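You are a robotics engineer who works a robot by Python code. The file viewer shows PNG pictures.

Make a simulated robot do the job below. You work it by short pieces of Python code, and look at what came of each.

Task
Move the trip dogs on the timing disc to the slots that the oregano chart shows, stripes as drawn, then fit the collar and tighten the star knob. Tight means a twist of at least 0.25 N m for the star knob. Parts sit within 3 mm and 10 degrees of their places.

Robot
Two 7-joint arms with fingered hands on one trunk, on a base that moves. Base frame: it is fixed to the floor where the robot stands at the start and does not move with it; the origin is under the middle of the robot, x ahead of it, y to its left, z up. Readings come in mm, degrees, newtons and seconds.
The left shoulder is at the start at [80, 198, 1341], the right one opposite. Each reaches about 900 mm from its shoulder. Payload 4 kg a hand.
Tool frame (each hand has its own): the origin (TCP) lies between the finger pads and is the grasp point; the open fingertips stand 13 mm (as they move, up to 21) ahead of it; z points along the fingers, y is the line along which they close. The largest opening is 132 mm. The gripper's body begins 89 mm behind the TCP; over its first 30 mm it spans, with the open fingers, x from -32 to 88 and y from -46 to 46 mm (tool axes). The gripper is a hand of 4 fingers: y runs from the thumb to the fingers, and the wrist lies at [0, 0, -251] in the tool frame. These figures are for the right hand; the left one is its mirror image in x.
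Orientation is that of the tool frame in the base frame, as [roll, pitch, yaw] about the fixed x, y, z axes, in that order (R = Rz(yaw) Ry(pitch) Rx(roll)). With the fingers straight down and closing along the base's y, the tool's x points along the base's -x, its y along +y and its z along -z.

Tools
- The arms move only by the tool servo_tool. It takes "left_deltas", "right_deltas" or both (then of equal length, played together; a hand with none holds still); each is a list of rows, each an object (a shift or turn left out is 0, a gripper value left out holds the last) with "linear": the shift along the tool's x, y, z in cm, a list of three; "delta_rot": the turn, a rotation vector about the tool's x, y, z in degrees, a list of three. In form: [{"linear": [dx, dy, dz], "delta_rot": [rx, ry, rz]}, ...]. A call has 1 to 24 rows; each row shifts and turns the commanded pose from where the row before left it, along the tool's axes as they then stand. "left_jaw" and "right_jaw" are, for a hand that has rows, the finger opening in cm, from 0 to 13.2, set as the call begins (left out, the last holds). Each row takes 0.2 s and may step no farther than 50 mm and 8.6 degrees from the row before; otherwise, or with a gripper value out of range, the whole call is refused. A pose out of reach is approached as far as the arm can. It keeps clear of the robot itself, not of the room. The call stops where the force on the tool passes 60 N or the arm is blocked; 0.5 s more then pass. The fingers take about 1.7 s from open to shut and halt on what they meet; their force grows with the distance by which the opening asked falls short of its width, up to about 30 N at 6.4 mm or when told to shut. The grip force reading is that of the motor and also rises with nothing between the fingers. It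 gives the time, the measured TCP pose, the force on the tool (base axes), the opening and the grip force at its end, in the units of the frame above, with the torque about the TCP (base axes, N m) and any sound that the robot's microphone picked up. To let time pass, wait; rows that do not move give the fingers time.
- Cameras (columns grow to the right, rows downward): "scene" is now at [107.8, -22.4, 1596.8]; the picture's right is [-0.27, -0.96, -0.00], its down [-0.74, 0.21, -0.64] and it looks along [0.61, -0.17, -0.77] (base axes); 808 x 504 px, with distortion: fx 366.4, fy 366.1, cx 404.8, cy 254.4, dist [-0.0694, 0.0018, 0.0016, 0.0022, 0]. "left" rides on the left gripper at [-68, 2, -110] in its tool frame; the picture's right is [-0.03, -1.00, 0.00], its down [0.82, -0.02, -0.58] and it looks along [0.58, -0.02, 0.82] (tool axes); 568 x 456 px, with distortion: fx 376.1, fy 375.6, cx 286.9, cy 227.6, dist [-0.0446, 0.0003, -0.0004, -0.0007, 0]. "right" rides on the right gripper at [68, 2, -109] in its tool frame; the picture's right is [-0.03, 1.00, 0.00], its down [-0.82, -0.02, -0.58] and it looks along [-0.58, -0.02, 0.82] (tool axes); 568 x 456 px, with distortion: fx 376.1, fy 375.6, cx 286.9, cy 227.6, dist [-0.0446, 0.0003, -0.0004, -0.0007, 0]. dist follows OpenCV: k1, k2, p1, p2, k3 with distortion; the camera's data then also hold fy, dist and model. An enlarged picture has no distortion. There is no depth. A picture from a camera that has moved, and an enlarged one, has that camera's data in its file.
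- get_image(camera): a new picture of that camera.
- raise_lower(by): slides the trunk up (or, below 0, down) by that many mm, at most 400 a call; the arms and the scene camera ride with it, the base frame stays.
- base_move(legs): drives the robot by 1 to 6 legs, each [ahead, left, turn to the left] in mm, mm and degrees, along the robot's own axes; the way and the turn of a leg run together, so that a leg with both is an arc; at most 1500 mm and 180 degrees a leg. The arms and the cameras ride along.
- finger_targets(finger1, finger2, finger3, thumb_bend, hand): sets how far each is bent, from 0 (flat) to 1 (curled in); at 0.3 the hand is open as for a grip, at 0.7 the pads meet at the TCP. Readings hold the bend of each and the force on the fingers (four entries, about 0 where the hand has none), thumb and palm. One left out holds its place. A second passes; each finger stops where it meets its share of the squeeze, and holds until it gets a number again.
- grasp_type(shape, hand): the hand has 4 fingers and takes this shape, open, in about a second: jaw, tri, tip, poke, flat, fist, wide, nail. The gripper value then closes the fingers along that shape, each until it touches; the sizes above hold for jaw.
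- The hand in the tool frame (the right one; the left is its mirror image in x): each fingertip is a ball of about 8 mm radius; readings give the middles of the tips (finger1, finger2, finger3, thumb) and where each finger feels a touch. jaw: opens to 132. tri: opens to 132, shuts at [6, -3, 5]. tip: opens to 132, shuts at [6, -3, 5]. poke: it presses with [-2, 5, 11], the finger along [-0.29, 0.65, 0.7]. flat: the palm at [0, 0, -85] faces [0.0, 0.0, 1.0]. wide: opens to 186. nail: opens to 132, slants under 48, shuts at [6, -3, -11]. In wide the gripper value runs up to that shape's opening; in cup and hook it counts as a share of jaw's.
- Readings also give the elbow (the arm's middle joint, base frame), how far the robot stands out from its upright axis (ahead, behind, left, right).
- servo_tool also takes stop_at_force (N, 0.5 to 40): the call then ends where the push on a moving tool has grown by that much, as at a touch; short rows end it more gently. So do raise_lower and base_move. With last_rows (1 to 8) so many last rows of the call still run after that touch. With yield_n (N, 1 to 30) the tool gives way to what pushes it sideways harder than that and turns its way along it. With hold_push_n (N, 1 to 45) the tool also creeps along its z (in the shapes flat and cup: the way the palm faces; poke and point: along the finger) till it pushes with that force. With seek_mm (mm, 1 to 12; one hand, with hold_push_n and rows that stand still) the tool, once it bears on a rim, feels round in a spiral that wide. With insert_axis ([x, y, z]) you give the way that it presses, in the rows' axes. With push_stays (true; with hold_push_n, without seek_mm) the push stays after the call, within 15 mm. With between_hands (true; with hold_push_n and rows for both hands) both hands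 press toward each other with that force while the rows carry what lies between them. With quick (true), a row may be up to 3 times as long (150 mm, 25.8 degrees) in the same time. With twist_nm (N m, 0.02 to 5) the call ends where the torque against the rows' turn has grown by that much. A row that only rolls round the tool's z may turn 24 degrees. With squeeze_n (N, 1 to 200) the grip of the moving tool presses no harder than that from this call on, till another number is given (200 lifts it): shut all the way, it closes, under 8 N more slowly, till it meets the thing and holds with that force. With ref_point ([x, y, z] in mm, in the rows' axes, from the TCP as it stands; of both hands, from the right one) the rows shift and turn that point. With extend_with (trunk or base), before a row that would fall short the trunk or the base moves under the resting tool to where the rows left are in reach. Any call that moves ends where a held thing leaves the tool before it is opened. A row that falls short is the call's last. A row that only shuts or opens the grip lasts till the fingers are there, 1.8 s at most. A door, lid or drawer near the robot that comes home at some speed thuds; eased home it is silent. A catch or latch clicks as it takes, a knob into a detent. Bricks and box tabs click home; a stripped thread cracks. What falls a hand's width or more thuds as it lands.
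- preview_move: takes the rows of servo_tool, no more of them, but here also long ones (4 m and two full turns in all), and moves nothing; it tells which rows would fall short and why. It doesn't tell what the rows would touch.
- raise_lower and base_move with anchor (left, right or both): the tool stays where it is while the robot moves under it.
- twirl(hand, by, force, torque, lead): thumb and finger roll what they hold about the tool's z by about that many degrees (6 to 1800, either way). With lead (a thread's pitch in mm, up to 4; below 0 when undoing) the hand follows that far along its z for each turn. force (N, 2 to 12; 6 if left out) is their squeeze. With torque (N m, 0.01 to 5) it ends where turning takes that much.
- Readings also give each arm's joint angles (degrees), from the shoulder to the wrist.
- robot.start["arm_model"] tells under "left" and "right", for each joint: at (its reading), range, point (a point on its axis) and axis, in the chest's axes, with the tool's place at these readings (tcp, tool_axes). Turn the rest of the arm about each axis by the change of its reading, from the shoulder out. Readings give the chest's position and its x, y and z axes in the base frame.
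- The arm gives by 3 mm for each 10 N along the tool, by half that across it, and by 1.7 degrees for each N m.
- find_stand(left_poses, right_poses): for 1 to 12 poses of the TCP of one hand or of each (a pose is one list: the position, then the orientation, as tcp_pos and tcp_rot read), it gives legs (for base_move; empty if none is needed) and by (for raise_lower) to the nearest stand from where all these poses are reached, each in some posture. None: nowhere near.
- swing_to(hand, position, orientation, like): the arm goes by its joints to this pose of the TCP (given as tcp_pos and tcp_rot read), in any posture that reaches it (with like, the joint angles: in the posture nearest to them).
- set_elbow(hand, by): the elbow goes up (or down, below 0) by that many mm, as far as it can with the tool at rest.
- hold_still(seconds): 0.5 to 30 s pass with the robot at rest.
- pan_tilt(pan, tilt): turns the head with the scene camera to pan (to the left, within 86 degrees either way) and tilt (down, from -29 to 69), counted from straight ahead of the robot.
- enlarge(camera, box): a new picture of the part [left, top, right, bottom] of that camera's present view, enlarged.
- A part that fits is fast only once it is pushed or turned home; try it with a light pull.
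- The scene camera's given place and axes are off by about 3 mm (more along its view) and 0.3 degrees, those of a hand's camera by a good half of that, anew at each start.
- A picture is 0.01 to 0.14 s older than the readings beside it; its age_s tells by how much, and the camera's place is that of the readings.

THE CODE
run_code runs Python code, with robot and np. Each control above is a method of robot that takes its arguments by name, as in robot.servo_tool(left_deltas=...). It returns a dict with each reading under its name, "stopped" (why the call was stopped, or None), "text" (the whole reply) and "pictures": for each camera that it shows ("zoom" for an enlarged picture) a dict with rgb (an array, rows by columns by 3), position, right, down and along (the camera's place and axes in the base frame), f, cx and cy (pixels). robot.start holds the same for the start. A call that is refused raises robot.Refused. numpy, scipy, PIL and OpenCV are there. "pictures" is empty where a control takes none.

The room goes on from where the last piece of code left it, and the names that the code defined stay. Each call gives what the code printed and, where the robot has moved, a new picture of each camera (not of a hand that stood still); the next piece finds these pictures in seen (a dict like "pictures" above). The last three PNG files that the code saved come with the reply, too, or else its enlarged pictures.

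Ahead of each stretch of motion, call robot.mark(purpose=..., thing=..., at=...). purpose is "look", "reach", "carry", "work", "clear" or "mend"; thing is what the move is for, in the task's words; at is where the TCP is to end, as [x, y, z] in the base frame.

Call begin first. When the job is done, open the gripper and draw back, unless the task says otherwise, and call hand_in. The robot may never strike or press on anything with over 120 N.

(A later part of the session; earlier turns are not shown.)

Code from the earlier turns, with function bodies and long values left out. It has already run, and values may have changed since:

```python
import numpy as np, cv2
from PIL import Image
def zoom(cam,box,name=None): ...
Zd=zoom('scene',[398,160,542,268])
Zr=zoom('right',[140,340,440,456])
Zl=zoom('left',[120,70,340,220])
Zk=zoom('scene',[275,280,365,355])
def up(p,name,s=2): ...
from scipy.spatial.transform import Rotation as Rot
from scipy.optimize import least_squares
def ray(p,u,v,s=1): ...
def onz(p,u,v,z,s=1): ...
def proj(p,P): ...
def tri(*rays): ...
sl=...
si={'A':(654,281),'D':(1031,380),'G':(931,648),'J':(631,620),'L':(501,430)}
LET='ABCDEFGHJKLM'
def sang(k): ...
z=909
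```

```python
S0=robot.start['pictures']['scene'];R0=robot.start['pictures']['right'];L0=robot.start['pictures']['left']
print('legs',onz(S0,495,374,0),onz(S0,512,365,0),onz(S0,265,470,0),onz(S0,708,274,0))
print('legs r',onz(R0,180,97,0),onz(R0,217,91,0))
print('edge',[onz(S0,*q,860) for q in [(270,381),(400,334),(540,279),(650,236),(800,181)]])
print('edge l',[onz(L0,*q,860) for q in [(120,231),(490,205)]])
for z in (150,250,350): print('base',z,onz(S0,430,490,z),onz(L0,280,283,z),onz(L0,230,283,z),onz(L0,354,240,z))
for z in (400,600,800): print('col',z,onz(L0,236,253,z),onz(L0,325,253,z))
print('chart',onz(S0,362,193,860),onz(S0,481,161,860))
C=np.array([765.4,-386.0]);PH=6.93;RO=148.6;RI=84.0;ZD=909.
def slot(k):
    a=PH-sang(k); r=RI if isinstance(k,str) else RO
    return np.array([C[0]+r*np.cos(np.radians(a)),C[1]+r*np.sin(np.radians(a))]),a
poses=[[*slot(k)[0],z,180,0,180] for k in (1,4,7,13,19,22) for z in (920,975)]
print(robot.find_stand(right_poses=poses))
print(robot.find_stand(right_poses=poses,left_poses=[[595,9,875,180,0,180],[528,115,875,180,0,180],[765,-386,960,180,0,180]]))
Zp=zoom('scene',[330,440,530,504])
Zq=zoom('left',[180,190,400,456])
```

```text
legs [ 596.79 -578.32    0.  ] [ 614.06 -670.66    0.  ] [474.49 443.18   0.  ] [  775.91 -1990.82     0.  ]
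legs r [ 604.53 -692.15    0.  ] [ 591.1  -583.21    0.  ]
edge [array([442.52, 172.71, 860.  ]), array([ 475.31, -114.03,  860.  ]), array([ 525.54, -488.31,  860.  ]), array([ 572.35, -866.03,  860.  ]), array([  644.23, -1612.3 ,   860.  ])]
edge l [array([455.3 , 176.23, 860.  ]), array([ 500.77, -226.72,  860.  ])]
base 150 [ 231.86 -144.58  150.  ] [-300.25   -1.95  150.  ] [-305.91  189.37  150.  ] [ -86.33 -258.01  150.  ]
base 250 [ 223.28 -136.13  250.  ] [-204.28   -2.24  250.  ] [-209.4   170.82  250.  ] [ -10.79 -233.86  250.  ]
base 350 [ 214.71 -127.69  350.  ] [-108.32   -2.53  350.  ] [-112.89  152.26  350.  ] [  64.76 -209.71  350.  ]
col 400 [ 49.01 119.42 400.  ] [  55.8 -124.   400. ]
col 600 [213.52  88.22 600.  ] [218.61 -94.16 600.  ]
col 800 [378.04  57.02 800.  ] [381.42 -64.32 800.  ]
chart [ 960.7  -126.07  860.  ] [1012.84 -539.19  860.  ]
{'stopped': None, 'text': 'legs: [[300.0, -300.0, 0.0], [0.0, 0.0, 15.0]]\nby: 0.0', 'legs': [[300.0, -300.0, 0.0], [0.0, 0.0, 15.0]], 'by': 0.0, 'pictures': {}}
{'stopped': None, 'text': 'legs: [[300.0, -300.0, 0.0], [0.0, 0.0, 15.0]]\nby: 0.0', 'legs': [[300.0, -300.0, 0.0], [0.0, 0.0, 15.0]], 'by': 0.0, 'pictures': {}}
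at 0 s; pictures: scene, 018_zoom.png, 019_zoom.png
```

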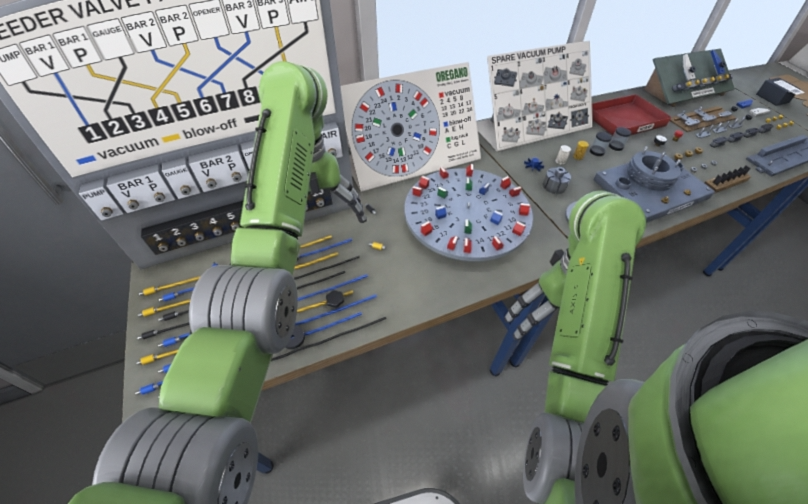

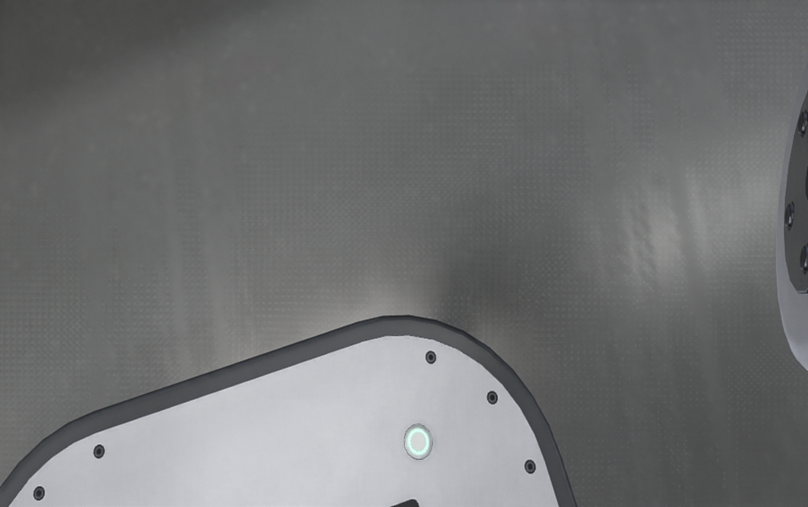

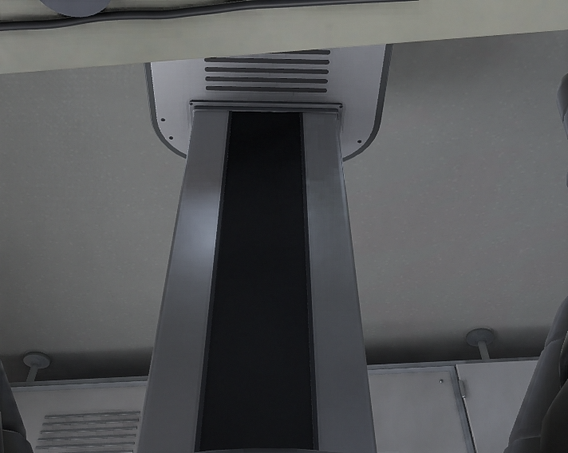

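```python
AM=robot.start['arm_model']
def fk(hand,q,full=False):
    m=AM[hand]; R=np.eye(3); t=np.zeros(3); pts=[]
    for i in range(7):
        ax=np.array(m['axis'][i]); ax=ax/np.linalg.norm(ax); p=np.array(m['point'][i])
        pts.append(R@p+t)
        Ri=Rot.from_rotvec(ax*np.radians(q[i]-m['at'][i])).as_matrix()
        t=R@(p-Ri@p)+t; R=R@Ri
    P=R@np.array(m['tcp'])+t; A=R@np.array(m['tool_axes']).T
    return (P,A,pts) if full else (P,A)
def Rdown(yaw): return Rot.from_euler('xyz',[180,0,yaw],degrees=True).as_matrix()
def ik(hand,P,A,q0,w=0.02):
    rg=np.array(AM[hand]['range']); q0=np.clip(q0,rg[:,0]+.1,rg[:,1]-.1)
    def f(q):
        p,a=fk(hand,q); return np.r_[p-P,Rot.from_matrix(a@A.T).as_rotvec()*300,(q-q0)[:6]*w]
    s=least_squares(f,q0,bounds=(rg[:,0],rg[:,1])); return s.x,np.linalg.norm(s.fun[:6])
def tochest(st,P,yaw,cz=1340.8):
    Rz=Rot.from_euler('z',st[2],degrees=True).as_matrix()
    return Rz.T@(np.array(P)-[st[0],st[1],cz])-[4,0,0],Rdown(yaw-st[2])
for st in [(300,-250,7),(280,-220,7),(300,-200,0),(330,-250,7)]:
    print(st)
    for k in (1,4,7,10,13,16,19,22):
      for z in (925,975):
        P,A=tochest(st,[*slot(k)[0],z],180)
        q,e=ik('right',P,A,np.array([10,0,60,50,105,150,-30.]))
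        print('  ',k,z,q.round(0),round(e,1))
    for P in ([595,9,875],[528,115,865],[528,115,960],[765,-386,920],[765,-386,980]):
        q,e=ik('left',*tochest(st,P,180),np.array([10,0,60,50,105,150,-130.])); print('   L',P,q.round(0),round(e,1))
```

```text
(300, -250, 7)
   1 925 [ -0.  16.  43.  46. 130. 135.  47.] 0.0
   1 975 [ -0.  17.  49.  46. 121. 147.  39.] 0.0
   4 925 [ 12.   7.  49.  53. 126. 140.  31.] 0.0
   4 975 [ 12.   7.  57.  51. 116. 152.  21.] 0.0
   7 925 [ 22. -16.  61.  69. 117. 151.  13.] 0.0
   7 975 [ 22. -19.  75.  62. 108. 162.   3.] 0.0
   10 925 [ 21. -41.  64.  93. 112. 157.   8.] 0.0
   10 975 [ 21. -51.  84.  85. 106. 164.   2.] 0.0
   13 925 [ -1. -51.  59. 109. 112. 157.  31.] 0.0
   13 975 [ -1. -64.  79. 102. 106. 164.  24.] 0.0
   16 925 [-23. -40.  64.  92. 112. 157.  52.] 0.0
   16 975 [-23. -50.  84.  84. 106. 164.  46.] 0.0
   19 925 [-23. -15.  60.  68. 118. 150.  58.] 0.0
   19 975 [-23. -18.  74.  61. 108. 161.  48.] 0.0
   22 925 [-13.   7.  49.  52. 126. 140.  56.] 0.0
   22 975 [-13.   8.  56.  50. 117. 152.  47.] 0.0
   L [595, 9, 875] [   5.  -43.   52.  101.  125.  142. -157.] 0.0
   L [528, 115, 865] [  35.  -66.   81.   80.  140.  118. -172.] 1.3
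   L [528, 115, 960] [  27.  -66.   83.   92.  127.  135. -172.] 43.4
   L [765, -386, 920] [-47.  22.  38.  42. 133. 130. -97.] 0.0
   L [765, -386, 980] [ -47.   23.   45.   43.  123.  144. -107.] 0.0
(280, -220, 7)
   1 925 [  3.  21.  40.  43. 132. 132.  46.] 0.0
   1 975 [  3.  22.  45.  43. 124. 143.  38.] 0.0
   4 925 [ 15.  13.  45.  48. 129. 136.  30.] 0.0
   4 975 [ 15.  14.  51.  47. 120. 148.  21.] 0.0
   7 925 [ 25.  -9.  58.  64. 120. 148.  12.] 0.0
   7 975 [ 25. -11.  70.  58. 110. 160.   2.] 0.0
   10 925 [ 26. -36.  65.  87. 113. 156.   4.] 0.0
   10 975 [ 26. -44.  84.  78. 106. 164.  -3.] 0.0
   13 925 [  7. -49.  61. 104. 112. 157.  22.] 0.0
   13 975 [  7. -61.  81.  97. 106. 164.  16.] 0.0
   16 925 [-16. -39.  64.  91. 112. 157.  45.] 0.0
   16 975 [-16. -49.  84.  83. 106. 164.  38.] 0.0
   19 925 [-18. -14.  60.  68. 118. 150.  53.] 0.0
   19 975 [-18. -17.  73.  61. 108. 161.  43.] 0.0
   22 925 [ -9.  10.  47.  50. 127. 138.  53.] 0.0
   22 975 [ -9.  11.  54.  49. 118. 150.  44.] 0.0
   L [595, 9, 875] [  -2.  -41.   53.   98.  125.  142. -150.] 0.0
   L [528, 115, 865] [  27.  -52.   59.   97.  132.  132. -172.] 0.0
   L [528, 115, 960] [  22.  -66.   84.   93.  124.  140. -172.] 24.7
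   L [765, -386, 920] [-48.  34.  29.  35. 138. 123. -91.] 0.0
   L [765, -386, 980] [ -48.   35.   35.   37.  129.  135. -100.] 0.0
(300, -200, 0)
   1 925 [ -3.  22.  39.  43. 132. 131.  45.] 0.0
   1 975 [ -3.  23.  44.  43. 124. 143.  37.] 0.0
   4 925 [  9.  15.  44.  47. 129. 136.  30.] 0.0
   4 975 [  9.  15.  50.  47. 120. 147.  21.] 0.0
   7 925 [ 19.  -8.  57.  63. 120. 147.  12.] 0.0
   7 975 [ 19.  -9.  68.  57. 110. 159.   1.] 0.0
   10 925 [ 20. -34.  65.  85. 113. 156.   3.] 0.0
   10 975 [ 20. -42.  83.  77. 106. 164.  -4.] 0.0
   13 925 [  2. -48.  61. 103. 112. 157.  20.] 0.0
   13 975 [  2. -60.  82.  96. 106. 164.  14.] 0.0
   16 925 [-21. -40.  64.  91. 112. 157.  43.] 0.0
   16 975 [-21. -49.  84.  83. 106. 164.  37.] 0.0
   19 925 [-23. -14.  60.  68. 118. 150.  51.] 0.0
   19 975 [-23. -17.  73.  61. 108. 161.  42.] 0.0
   22 925 [-15.  10.  47.  50. 128. 138.  52.] 0.0
   22 975 [-15.  11.  54.  49. 118. 150.  43.] 0.0
   L [595, 9, 875] [   3.  -48.   49.  108.  126.  140. -147.] 0.0
   L [528, 115, 865] [  38.  -64.   62.  102.  136.  125. -172.] 0.0
   L [528, 115, 960] [  28.  -66.   65.  115.  122.  141. -172.] 39.3
   L [765, -386, 920] [-45.  26.  36.  40. 134. 128. -91.] 0.0
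   L [765, -386, 980] [ -45.   26.   42.   41.  125.  141. -100.] 0.0
(330, -250, 7)
   1 925 [ -1.   8.  49.  52. 126. 140.  44.] 0.0
   1 975 [ -1.   8.  56.  50. 117. 152.  35.] 0.0
   4 925 [ 12.  -1.  54.  58. 123. 144.  27.] 0.0
   4 975 [ 12.  -2.  63.  54. 113. 156.  17.] 0.0
   7 925 [ 23. -23.  63.  75. 115. 153.  10.] 0.0
   7 975 [ 23. -28.  79.  67. 106. 163.   1.] 0.0
   10 925 [ 23. -46.  62. 100. 112. 157.   6.] 0.0
   10 975 [ 23. -58.  83.  93. 106. 164.  -0.] 0.0
   13 925 [ -3. -55.  54. 116. 114. 155.  33.] 0.0
   13 975 [ -3. -66.  72. 112. 106. 164.  25.] 3.8
   16 925 [-26. -45.  63.  98. 112. 157.  55.] 0.0
   16 975 [-26. -56.  83.  91. 106. 164.  49.] 0.0
   19 925 [-25. -21.  62.  73. 116. 153.  58.] 0.0
   19 975 [-25. -25.  78.  65. 107. 163.  49.] 0.0
   22 925 [-14.  -0.  53.  57. 123. 144.  55.] 0.0
   22 975 [-14.  -1.  62.  54. 113. 156.  45.] 0.0
   L [595, 9, 875] [   7.  -48.   49.  108.  126.  140. -158.] 0.0
   L [528, 115, 865] [  36.  -66.   73.   90.  139.  118. -172.] 17.1
   L [528, 115, 960] [  28.  -66.   71.  106.  126.  135. -172.] 57.6
   L [765, -386, 920] [-49.  16.  43.  47. 130. 134. -97.] 0.0
   L [765, -386, 980] [ -49.   16.   50.   46.  120.  148. -108.] 0.0
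at 0 s; pictures: none, as the robot has not moved
```

```python
for st in [(290,-230,0),(290,-230,7),(300,-260,0)]:
    print(st)
    for k in (1,4,7,13,19,22):
      for z in (915,975):
        P,A=tochest(st,[*slot(k)[0],z],180,1411)
        q,e=ik('right',P,A,np.array([10,0,60,50,105,150,-30.]))
        print('  ',k,z,q.round(0),round(e,1))
    for P in ([595,9,870],[528,115,860],[528,115,980],[765,-386,915],[765,-386,980]):
        q,e=ik('left',*tochest(st,P,270,1411),np.array([10,0,60,50,105,150,-80.])); print('   L',P,q.round(0),round(e,1))
```

```text
(290, -230, 0)
   1 915 [ -6.  29.  26.  36. 144. 111.  60.] 0.0
   1 975 [ -6.  26.  34.  39. 137. 124.  53.] 0.0
   4 915 [  6.  18.  34.  42. 141. 116.  46.] 0.0
   4 975 [  6.  16.  41.  46. 133. 130.  37.] 0.0
   7 915 [ 15.  -6.  47.  60. 135. 127.  31.] 0.0
   7 975 [ 15.  -7.  54.  63. 125. 142.  20.] 0.0
   13 915 [ -5. -42.  49.  98. 132. 132.  47.] 0.0
   13 975 [ -5. -44.  57. 101. 117. 151.  32.] 0.0
   19 915 [-27.  -7.  47.  62. 135. 127.  71.] 0.0
   19 975 [-27.  -8.  54.  64. 124. 142.  61.] 0.0
   22 915 [-18.  17.  35.  43. 141. 117.  69.] 0.0
   22 975 [-18.  16.  42.  46. 133. 130.  61.] 0.0
   L [595, 9, 870] [ 10. -44.  45.  96. 140. 119. -50.] 0.0
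   L [528, 115, 860] [ 43. -46.  44.  96. 142. 115. -81.] 0.0
   L [528, 115, 980] [  43.  -50.   55.  109.  116.  152. -107.] 0.0
   L [765, -386, 915] [-42.  23.  30.  39. 143. 114.   5.] 0.0
   L [765, -386, 980] [-42.  21.  38.  43. 134. 128.  -4.] 0.0
(290, -230, 7)
   1 915 [  2.  20.  33.  41. 142. 115.  57.] 0.0
   1 975 [  2.  18.  40.  44. 134. 129.  49.] 0.0
   4 915 [ 14.  11.  38.  47. 139. 119.  42.] 0.0
   4 975 [ 14.  10.  45.  50. 131. 133.  33.] 0.0
   7 915 [ 24. -11.  48.  64. 134. 128.  27.] 0.0
   7 975 [ 24. -12.  56.  67. 123. 144.  16.] 0.0
   13 915 [  4. -46.  47. 103. 132. 131.  45.] 0.0
   13 975 [  4. -48.  54. 107. 118. 151.  30.] 0.0
   19 915 [-20. -13.  49.  67. 134. 129.  70.] 0.0
   19 975 [-20. -14.  57.  69. 122. 145.  59.] 0.0
   22 915 [-11.   9.  39.  48. 139. 120.  66.] 0.0
   22 975 [-11.   8.  46.  51. 130. 134.  58.] 0.0
   L [595, 9, 870] [  0. -40.  46.  91. 139. 120. -48.] 0.0
   L [528, 115, 860] [ 30. -44.  44.  94. 141. 116. -76.] 0.0
   L [528, 115, 980] [  30.  -48.   56.  106.  116.  153. -101.] 0.0
   L [765, -386, 915] [-48.  32.  23.  33. 145. 109.   6.] 0.0
   L [765, -386, 980] [-48.  29.  32.  38. 137. 123.  -2.] 0.0
(300, -260, 0)
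   1 915 [ -9.  27.  28.  37. 144. 112.  63.] 0.0
   1 975 [ -9.  24.  35.  41. 136. 125.  55.] 0.0
   4 915 [  2.  14.  37.  45. 140. 118.  48.] 0.0
   4 975 [  2.  13.  43.  48. 132. 132.  39.] 0.0
   7 915 [ 11. -10.  48.  64. 134. 128.  33.] 0.0
   7 975 [ 11. -11.  55.  66. 123. 144.  22.] 0.0
   13 915 [-13. -43.  48.  99. 132. 132.  54.] 0.0
   13 975 [-12. -45.  56. 103. 117. 151.  40.] 0.0
   19 915 [-31.  -6.  47.  60. 135. 127.  76.] 0.0
   19 975 [-31.  -7.  54.  63. 125. 142.  65.] 0.0
   22 915 [-21.  17.  35.  43. 141. 117.  73.] 0.0
   22 975 [-21.  16.  41.  46. 133. 130.  64.] 0.0
   L [595, 9, 870] [ 18. -45.  45.  96. 140. 119. -58.] 0.0
   L [528, 115, 860] [ 50. -44.  45.  94. 141. 116. -89.] 0.0
   L [528, 115, 980] [  50.  -48.   56.  106.  116.  153. -114.] 0.0
   L [765, -386, 915] [-40.  15.  36.  45. 140. 118.   0.] 0.0
   L [765, -386, 980] [-40.  13.  44.  48. 131. 133.  -9.] 0.0
at 0 s; pictures: none, as the robot has not moved
```

```python
last={}
def upd(r):
    global last
    if 'right_tcp_pos' in r: last=r
    return r
def show(r,h='right',extra=()):
    print('t',r['t'],'stop',r['stopped'],h,r[h+'_tcp_pos'],r[h+'_tcp_rot'],'F',r[h+'_force'],'T',r[h+'_ft_torque'],'w',r[h+'_width'],'g',r[h+'_grasp_force'])
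    for k in extra: print('   ',k,r.get(h+'_'+k,r.get(k)))
robot.mark(purpose='reach',thing='trip dog',at=[902,-444,985])
r=upd(robot.grasp_type(shape='tip',hand='right')); print(r['text'])
```

```text
t: 0.9
left_tcp_pos: [635.8, -8.7, 1088.6]
left_tcp_rot: [179.9, 0.0, -180.0]
left_force: [-0.3, -0.4, -0.7]
left_ft_torque: [0.02, 0.01, 0.01]
left_width: 131.6
left_grasp_force: 0.0
left_shape: jaw
left_bend: [0.3, 0.3, 0.3, 0.3]
left_finger forces: [0.0, 0.0, 0.0, 0.0, 0.0, 0.0]
left_fingertips: [[-18.0, 73.4, 5.2], [17.7, 74.6, 5.0], [17.7, -74.4, 5.8], [-18.2, -73.6, 5.3]]
left_joint angles: [-20.3, 51.6, 24.1, 42.2, 106.2, 163.4, -143.5]
left_elbow: [368.8, 93.8, 1229.4]
right_tcp_pos: [368.7, -382.1, 987.3]
right_tcp_rot: [179.9, -0.2, 179.9]
right_force: [-0.2, 0.3, -1.1]
right_ft_torque: [-0.01, -0.02, -0.01]
right_width: 132.0
right_grasp_force: 0.0
right_shape: tip
right_bend: [0.3, 0.3, 0.3, 0.3]
right_finger forces: [0.0, 0.1, 0.0, 0.0, 0.1, 0.1]
right_fingertips: [[19.1, 74.4, 5.1], [-18.4, 74.2, 5.0], [-17.8, -74.4, 5.0], [17.6, -74.0, 5.3]]
right_joint angles: [32.8, -37.9, 89.7, 65.3, 109.5, 160.1, -13.4]
right_elbow: [123.3, -226.1, 1133.1]
trunk travel left (down, up): [-750.0, 90.0]
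robot x, y, heading: [-0.9, 1.1, -0.2]
stands out: [731.0, 275.0, 284.0, 465.0]
chest position: [3.9, -0.9, 1340.8]
chest axes: [[1.0, 0.0, -0.0025], [0.0, 1.0, 0.001], [0.0025, -0.001, 1.0]]
head pan, tilt: [-15.7, 50.4]
at 1 s; pictures: scene
```

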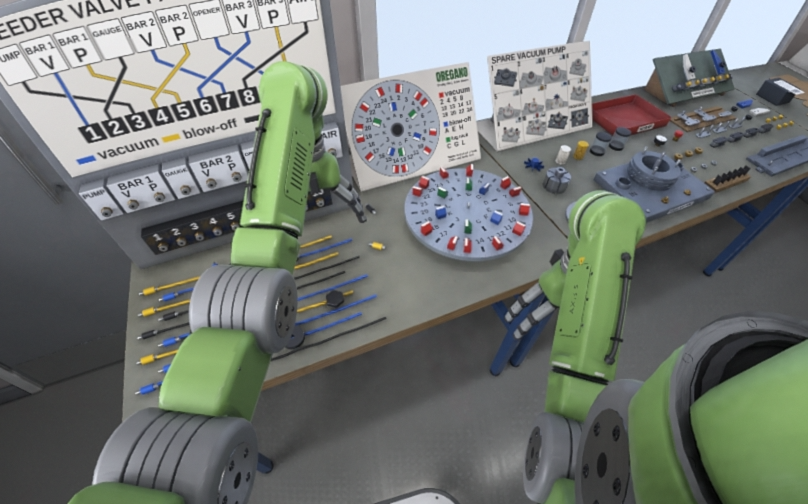

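```python
def pose(h,r=None):
    r=r or last
    return np.array(r[h+'_tcp_pos'],float),Rot.from_euler('xyz',r[h+'_tcp_rot'],degrees=True).as_matrix()
def rows_from(P0,R0,path):
    rows=[];P,R=np.array(P0,float),R0
    for Pn,Rn in path:
        rows.append({'linear':(R.T@(np.array(Pn)-P)/10).tolist(),'delta_rot':Rot.from_matrix(R.T@Rn).as_rotvec(degrees=True).tolist()})
        P,R=np.array(Pn,float),Rn
    return rows
def yaw_of(R): return np.degrees(np.arctan2(R[1,0],R[0,0]))%360
def ease(n):
    # progress values with a soft start and end
    w=np.ones(n); 
    if n>=4: w[0]=w[-1]=0.55
    return np.cumsum(w)/w.sum()
P,R=pose('left'); y0=yaw_of(R)
goal=np.array([250,340,1000.]); s=ease(14)
path=[(P+(goal-P)*u,Rdown(y0+(265-y0)*u)) for u in s]
rows=rows_from(P,R,path)
print(robot.preview_move(left_deltas=rows)['text'])
```

```text
left hand would fall short: row 6, 7, 8, 9, 10, 11 (row 6: joint 3, 6 at its end (1 is at the shoulder); short by 36.0 mm and 6.0 degrees; no clear posture reaches the last pose from here; it does with the base 0.0 mm ahead and -100.0 to the left; it does with the tool turned by [-3.0, -30.0, 0.0] degrees about the base axes; with extend_with the robot looks for a place from which the rows are in reach)
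left fingertips at the last pose, as now bent (base frame): [[176.0, 366.0, 994.0], [173.0, 330.0, 994.0], [321.0, 318.0, 994.0], [324.0, 353.0, 994.0]]
at 1 s; pictures: scene
```

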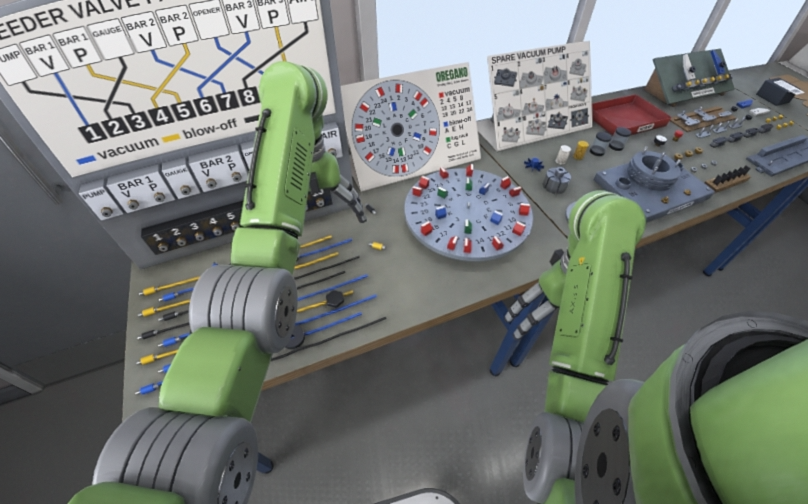

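```python
goal=np.array([270,350,945.]); s=ease(14)
path=[]
for u in s:
    p=P+(goal-P)*u; p[2]=P[2]+(goal[2]-P[2])*(1-(1-u)**2.2); path.append((p,Rdown(y0+(265-y0)*u)))
rows=rows_from(P,R,path)
print([round(np.linalg.norm(r['linear']),1) for r in rows])
print(robot.preview_move(left_deltas=rows)['text'])
```

```text
[np.float64(2.5), np.float64(4.5), np.float64(4.4), np.float64(4.3), np.float64(4.2), np.float64(4.1), np.float64(4.1), np.float64(4.0), np.float64(4.0), np.float64(4.0), np.float64(3.9), np.float64(3.9), np.float64(3.9), np.float64(2.2)]
left hand would fall short: row 10, 11, 12, 13, 14 (row 10: the arm would meet the robot's body; short by 29.0 mm and 5.0 degrees; the last pose is in reach with the trunk moved by 50.0 mm; with extend_with the robot looks for a place from which the rows are in reach)
left fingertips at the last pose, as now bent (base frame): [[196.0, 376.0, 940.0], [193.0, 340.0, 940.0], [340.0, 327.0, 940.0], [343.0, 363.0, 940.0]]
at 1 s; pictures: scene
```

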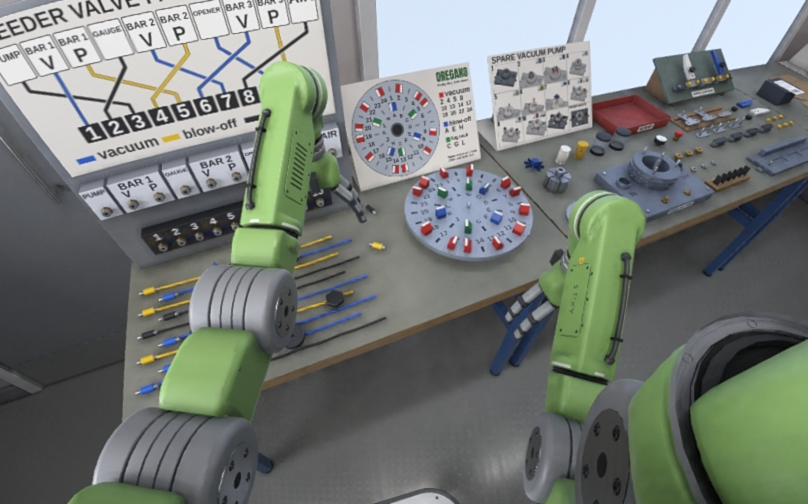

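```python
print('panel foot',onz(S0,138,268,860),onz(S0,235,246,860),onz(S0,335,222,860))
for goal in ([340,330,955.],[320,340,945.]):
    goal=np.array(goal);s=ease(13);path=[]
    for u in s:
        p=P+(goal-P)*u; p[2]=P[2]+(goal[2]-P[2])*(1-(1-u)**2.0); path.append((p,Rdown(y0+(265-y0)*u)))
    rows=rows_from(P,R,path)
    print(robot.preview_move(left_deltas=rows)['text'], np.array([300,-240,0])+Rot.from_euler('z',5,degrees=True).apply(goal))
```

```text
panel foot [839.48 505.95 860.  ] [845.58 248.72 860.  ] [860.13 -28.21 860.  ]
left hand would fall short: row 13 (row 13: the arm would meet the robot's body; short by 18.0 mm and 3.0 degrees; the last pose is in reach with the trunk moved by 50.0 mm; with extend_with the robot looks for a place from which the rows are in reach)
left fingertips at the last pose, as now bent (base frame): [[266.0, 357.0, 950.0], [263.0, 321.0, 950.0], [411.0, 308.0, 950.0], [414.0, 344.0, 950.0]] [609.94 118.38 955.  ]
left hand would fall short: row 12, 13 (row 12: the arm would meet the robot's body; short by 7.0 mm and 1.0 degrees; the last pose is in reach with the trunk moved by 50.0 mm; with extend_with the robot looks for a place from which the rows are in reach)
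left fingertips at the last pose, as now bent (base frame): [[246.0, 366.0, 940.0], [243.0, 330.0, 940.0], [390.0, 317.0, 940.0], [394.0, 353.0, 940.0]] [589.15 126.6  945.  ]
at 1 s; pictures: scene
```

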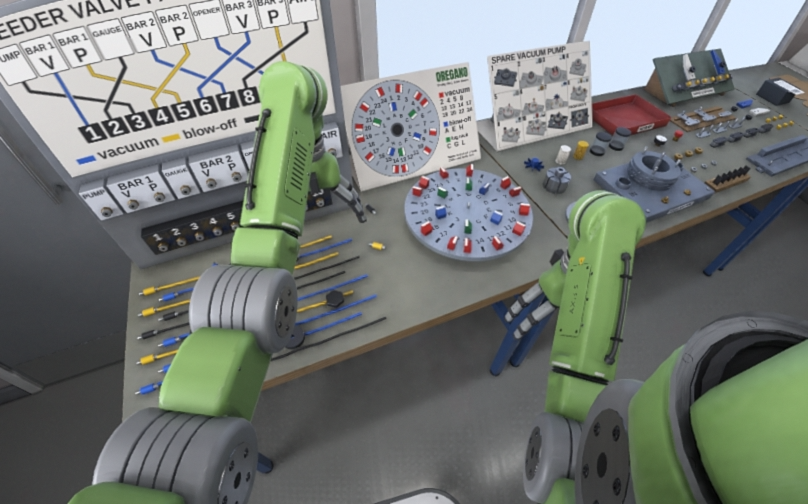

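```python
def pv(goals,yawg=265):
    goal=np.array(goals[0],float);s=ease(13);path=[]
    for u in s:
        p=P+(goal-P)*u; p[2]=P[2]+(goal[2]-P[2])*(1-(1-u)**2.0); path.append((p,Rdown(y0+(yawg-y0)*u)))
    for g in goals[1:]: path.append((np.array(g,float),Rdown(yawg)))
    print(goals,robot.preview_move(left_deltas=rows_from(P,R,path))['text'].split('\n')[0])
pv([[330,330,915]])
pv([[330,330,915],[258,334,830],[258,334,790],[258,334,830],[400,100,900],[450,-186,900],[450,-186,845]])
pv([[350,340,925],[258,334,830],[258,334,790],[258,334,830],[315,222,840],[315,222,800],[315,222,840]])
```

```text
[[330, 330, 915]] every row is in reach
[[330, 330, 915], [258, 334, 830], [258, 334, 790], [258, 334, 830], [400, 100, 900], [450, -186, 900], [450, -186, 845]] every row is in reach
[[350, 340, 925], [258, 334, 830], [258, 334, 790], [258, 334, 830], [315, 222, 840], [315, 222, 800], [315, 222, 840]] every row is in reach
at 1 s; pictures: scene
```

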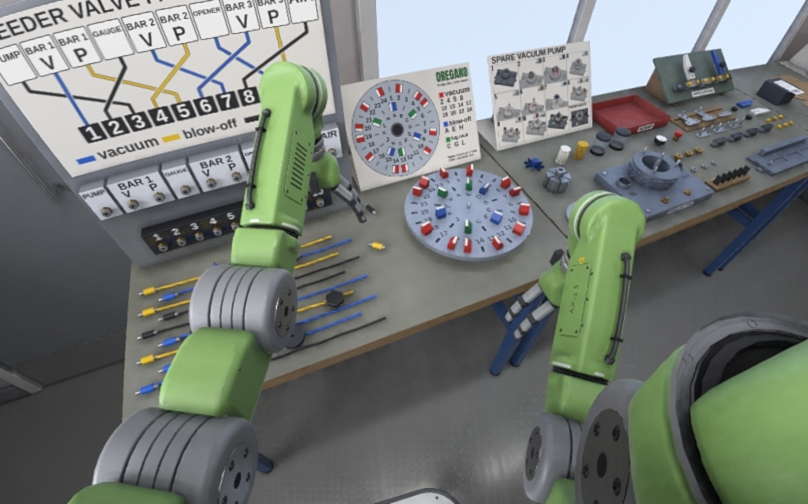

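```python
robot.mark(purpose='reach',thing='timing disc',at=[330,330,985])
r=upd(robot.raise_lower(by=70)); show(r,'left'); show(r)
P,R=pose('left'); y0=yaw_of(R)
goal=np.array([330,330,985.]);s=ease(13);path=[]
for u in s:
    p=P+(goal-P)*u; p[2]=P[2]+(goal[2]-P[2])*(1-(1-u)**2.0); path.append((p,Rdown(y0+(265-y0)*u)))
rows=rows_from(P,R,path)
pv_=robot.preview_move(left_deltas=rows)['text']; print(pv_)
if pv_.startswith('every'):
    r=upd(robot.servo_tool(left_deltas=rows,right_deltas=[{}]*len(rows),right_jaw=4.4)); print(r['text'])
```

```text
t 2.3 stop None left [634.7, -7.9, 1156.9] [179.9, 0.0, -180.0] F [-0.4, 0.5, 0.4] T [0.01, 0.01, 0.01] w 131.6 g 0.0
t 2.3 stop None right [367.9, -382.3, 1056.5] [179.9, -0.1, 179.9] F [0.2, 0.0, -1.0] T [-0.04, -0.01, 0.0] w 132.0 g 0.0
every row is in reach
left fingertips at the last pose, as now bent (base frame): [[257.0, 355.0, 981.0], [254.0, 320.0, 981.0], [402.0, 307.0, 981.0], [405.0, 342.0, 981.0]]
t: 6.2
left_tcp_pos: [329.4, 330.1, 984.6]
left_tcp_rot: [-179.9, -0.1, -95.2]
left_force: [-0.3, 0.6, 0.3]
left_ft_torque: [-0.02, 0.01, -0.01]
left_width: 131.6
left_grasp_force: 0.1
left_shape: jaw
left_bend: [0.3, 0.3, 0.3, 0.3]
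left_finger forces: [0.0, 0.0, 0.1, 0.1, 0.1, 0.0]
left_fingertips: [[-18.0, 73.4, 5.2], [17.7, 74.6, 5.0], [17.7, -74.4, 5.8], [-18.2, -73.6, 5.3]]
left_joint angles: [28.5, -40.5, 63.2, 91.4, 117.3, 151.3, -96.5]
left_elbow: [70.1, 193.5, 1145.9]
right_tcp_pos: [366.1, -381.5, 1057.6]
right_tcp_rot: [179.9, -0.2, 179.9]
right_force: [0.6, 0.7, 0.6]
right_ft_torque: [-0.01, 0.01, -0.03]
right_width: 42.9
right_grasp_force: 0.1
right_shape: tip
right_bend: [0.57, 0.57, 0.57, 0.57]
right_finger forces: [0.1, 0.0, 0.0, 0.0, 0.0, 0.0]
right_fingertips: [[17.6, 29.5, 5.5], [-18.3, 30.1, 6.5], [-18.4, -30.0, 5.9], [17.8, -29.6, 5.3]]
right_joint angles: [32.7, -37.0, 87.5, 66.8, 108.5, 161.1, -14.2]
right_elbow: [123.8, -226.5, 1199.4]
left joints allow a turn about the tool's z of: [0.0, -280.0]
right joints allow a turn about the tool's z of: [180.0, -160.0]
trunk travel left (down, up): [-820.0, 20.0]
robot x, y, heading: [-0.9, 1.1, -0.2]
stands out: [421.0, 275.0, 427.0, 448.0]
chest position: [2.2, 0.7, 1414.1]
chest axes: [[1.0, 0.0, -0.001], [0.0, 1.0, 0.0001], [0.001, -0.0001, 1.0]]
head pan, tilt: [-15.7, 50.4]
at 6 s; pictures: scene, right, left
```

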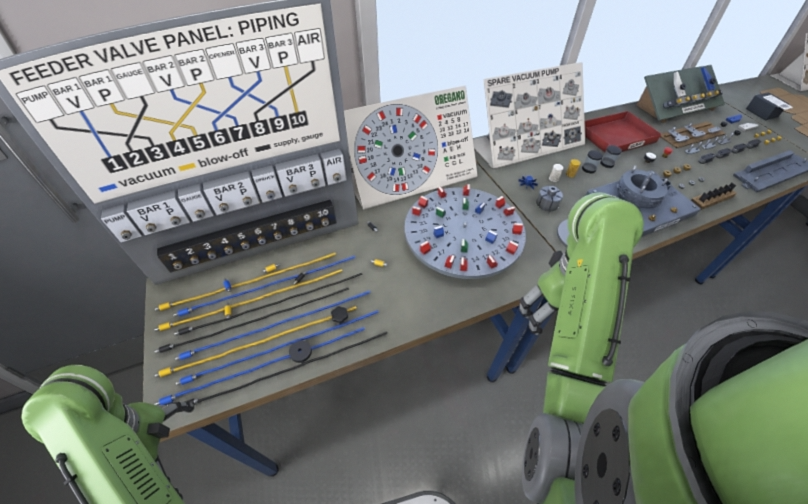

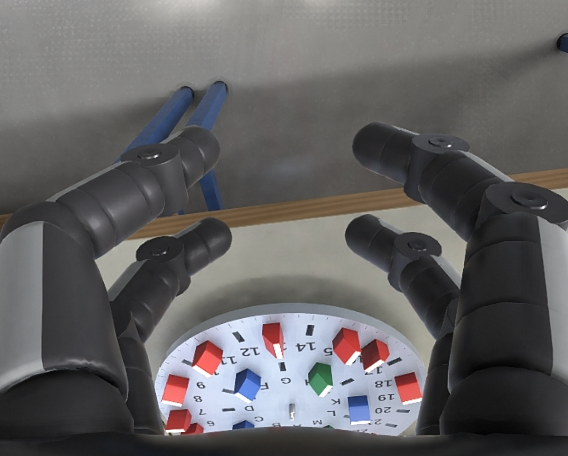

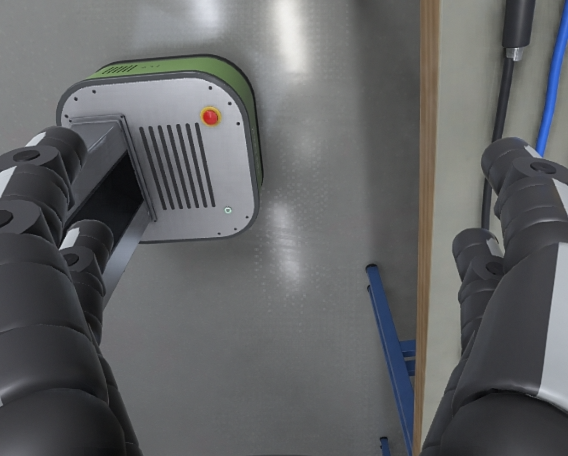

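```python
# keep a few free pictures from this stand for the later fit
obs=[]
Zd_b=zoom('scene',[398,178,534,286]); Zr_b=zoom('right',[150,295,430,440])
robot.mark(purpose='reach',thing='timing disc',at=[700,-585,1057])
r=upd(robot.base_move(legs=[[290,-250,5]])); print(r['text'])
```

```text
t: 8.8
left_tcp_pos: [600.8, 121.2, 986.5]
left_tcp_rot: [-179.8, -0.1, -90.2]
left_force: [0.1, 0.2, 0.0]
left_ft_torque: [0.0, 0.0, -0.01]
left_width: 131.6
left_grasp_force: 0.0
left_shape: jaw
left_bend: [0.3, 0.3, 0.3, 0.3]
left_finger forces: [0.0, 0.0, 0.0, 0.1, 0.1, 0.0]
left_fingertips: [[-18.0, 73.4, 5.2], [17.7, 74.6, 5.0], [17.7, -74.4, 5.8], [-18.2, -73.6, 5.3]]
left_joint angles: [28.5, -40.5, 63.2, 91.4, 117.3, 151.2, -96.5]
left_elbow: [358.5, -42.3, 1147.7]
right_tcp_pos: [697.7, -584.8, 1058.6]
right_tcp_rot: [179.9, -0.1, -175.0]
right_force: [-0.4, -0.2, 0.5]
right_ft_torque: [0.02, -0.03, 0.01]
right_width: 42.9
right_grasp_force: 0.2
right_shape: tip
right_bend: [0.57, 0.57, 0.57, 0.57]
right_finger forces: [0.0, 0.0, 0.1, 0.0, 0.0, 0.0]
right_fingertips: [[17.6, 29.5, 5.5], [-18.3, 30.1, 6.5], [-18.4, -30.0, 5.9], [17.8, -29.6, 5.3]]
right_joint angles: [32.9, -37.1, 87.6, 66.8, 108.5, 161.1, -14.3]
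right_elbow: [445.9, -456.1, 1200.7]
trunk travel left (down, up): [-824.0, 16.0]
robot x, y, heading: [301.5, -239.2, 5.2]
stands out: [418.0, 275.0, 429.0, 446.0]
chest position: [300.3, -236.9, 1414.2]
chest axes: [[0.9962, 0.0873, 0.0009], [-0.0873, 0.9962, -0.0017], [-0.001, 0.0016, 1.0]]
head pan, tilt: [-15.7, 50.4]
at 9 s; pictures: scene, right, left, 038_zoom.png, 039_zoom.png
```

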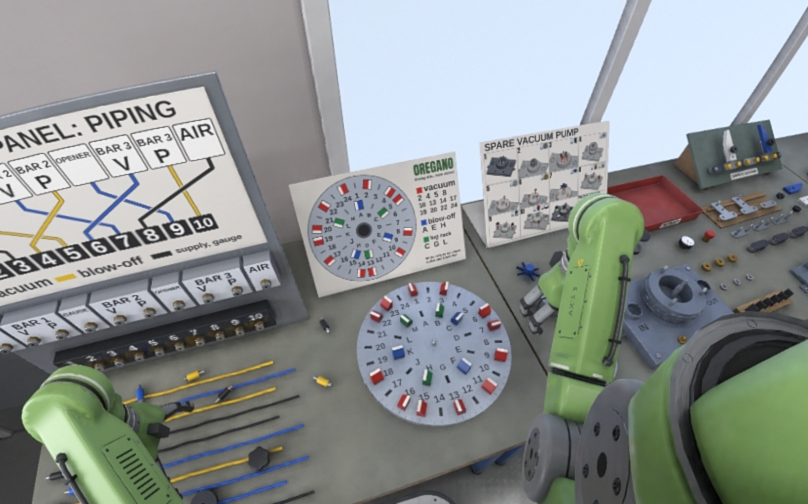

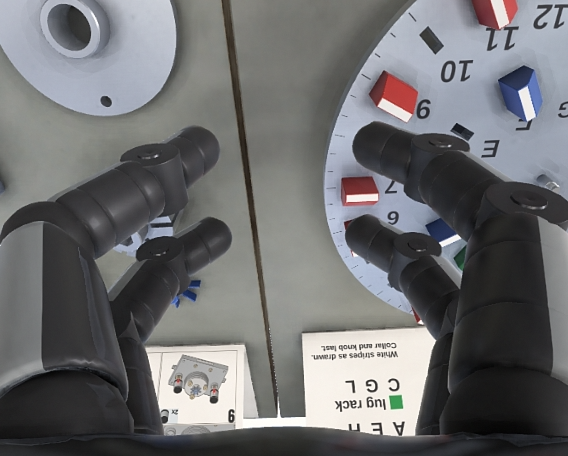

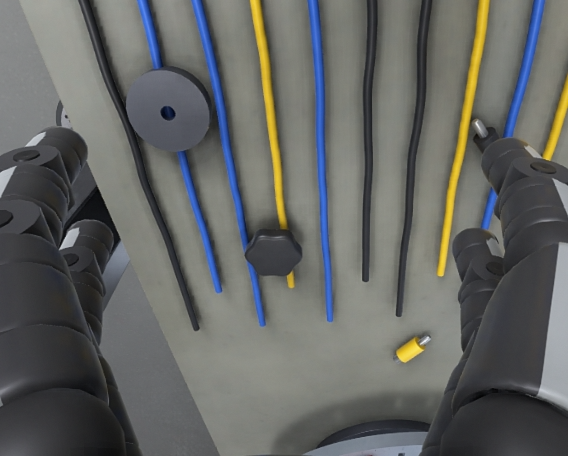

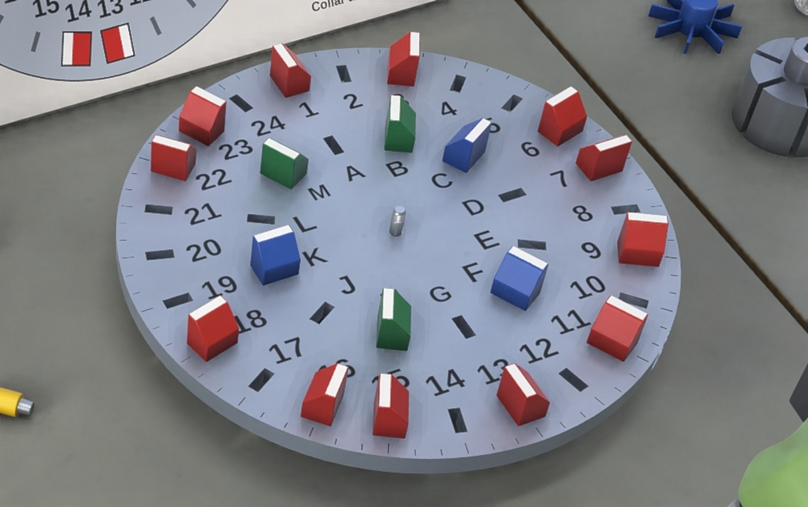

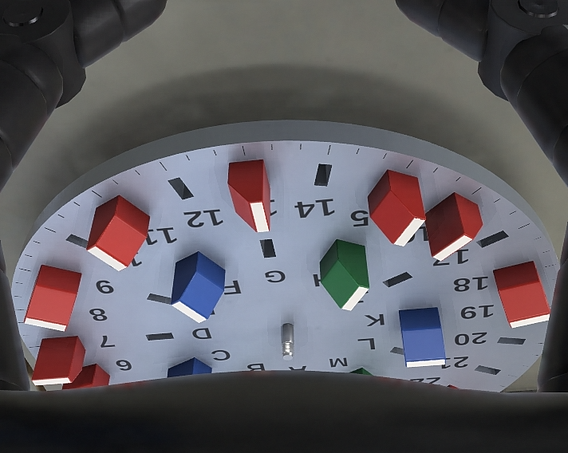

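```python
Zd_c=zoom('scene',[350,275,520,430]); print(Zd_c['f'])
Zr_c=zoom('right',[320,0,568,200]); print(Zr_c['f'])
def rectify(p,cx,cy,z,half=190,ppm=3,ang=0,halfy=None):
    # top view: image up = direction ang (base), right = ang-90
    hy=halfy or half
    n=int(2*half*ppm); m=int(2*hy*ppm)
    u=(np.arange(n)-(n-1)/2)/ppm; v=(np.arange(m)-(m-1)/2)/ppm
    U,V=np.meshgrid(u,v); a=np.radians(ang)
    X=cx-V*np.cos(a)+U*np.sin(a); Y=cy-V*np.sin(a)-U*np.cos(a)
    uv=proj(p,np.stack([X.ravel(),Y.ravel(),np.full(X.size,z)],1)).astype(np.float32)
    return cv2.remap(p['rgb'],uv[:,0].reshape(m,n),uv[:,1].reshape(m,n),cv2.INTER_CUBIC),X,Y
im,X,Y=rectify(Zd_c,*C,ZD)
for k in list(range(1,25))+list(LET):
    p_,a=slot(k); u=int(round((C[1]-p_[1])*3+569.5)); v=int(round((C[0]-p_[0])*3+569.5)); cv2.circle(im,(u,v),2,(255,255,0),-1)
Image.fromarray(im).save('top.png'); up(Zr_c,'r.png')
```

```text
1170.2
807.9
at 9 s; pictures: top.png, r.png
```

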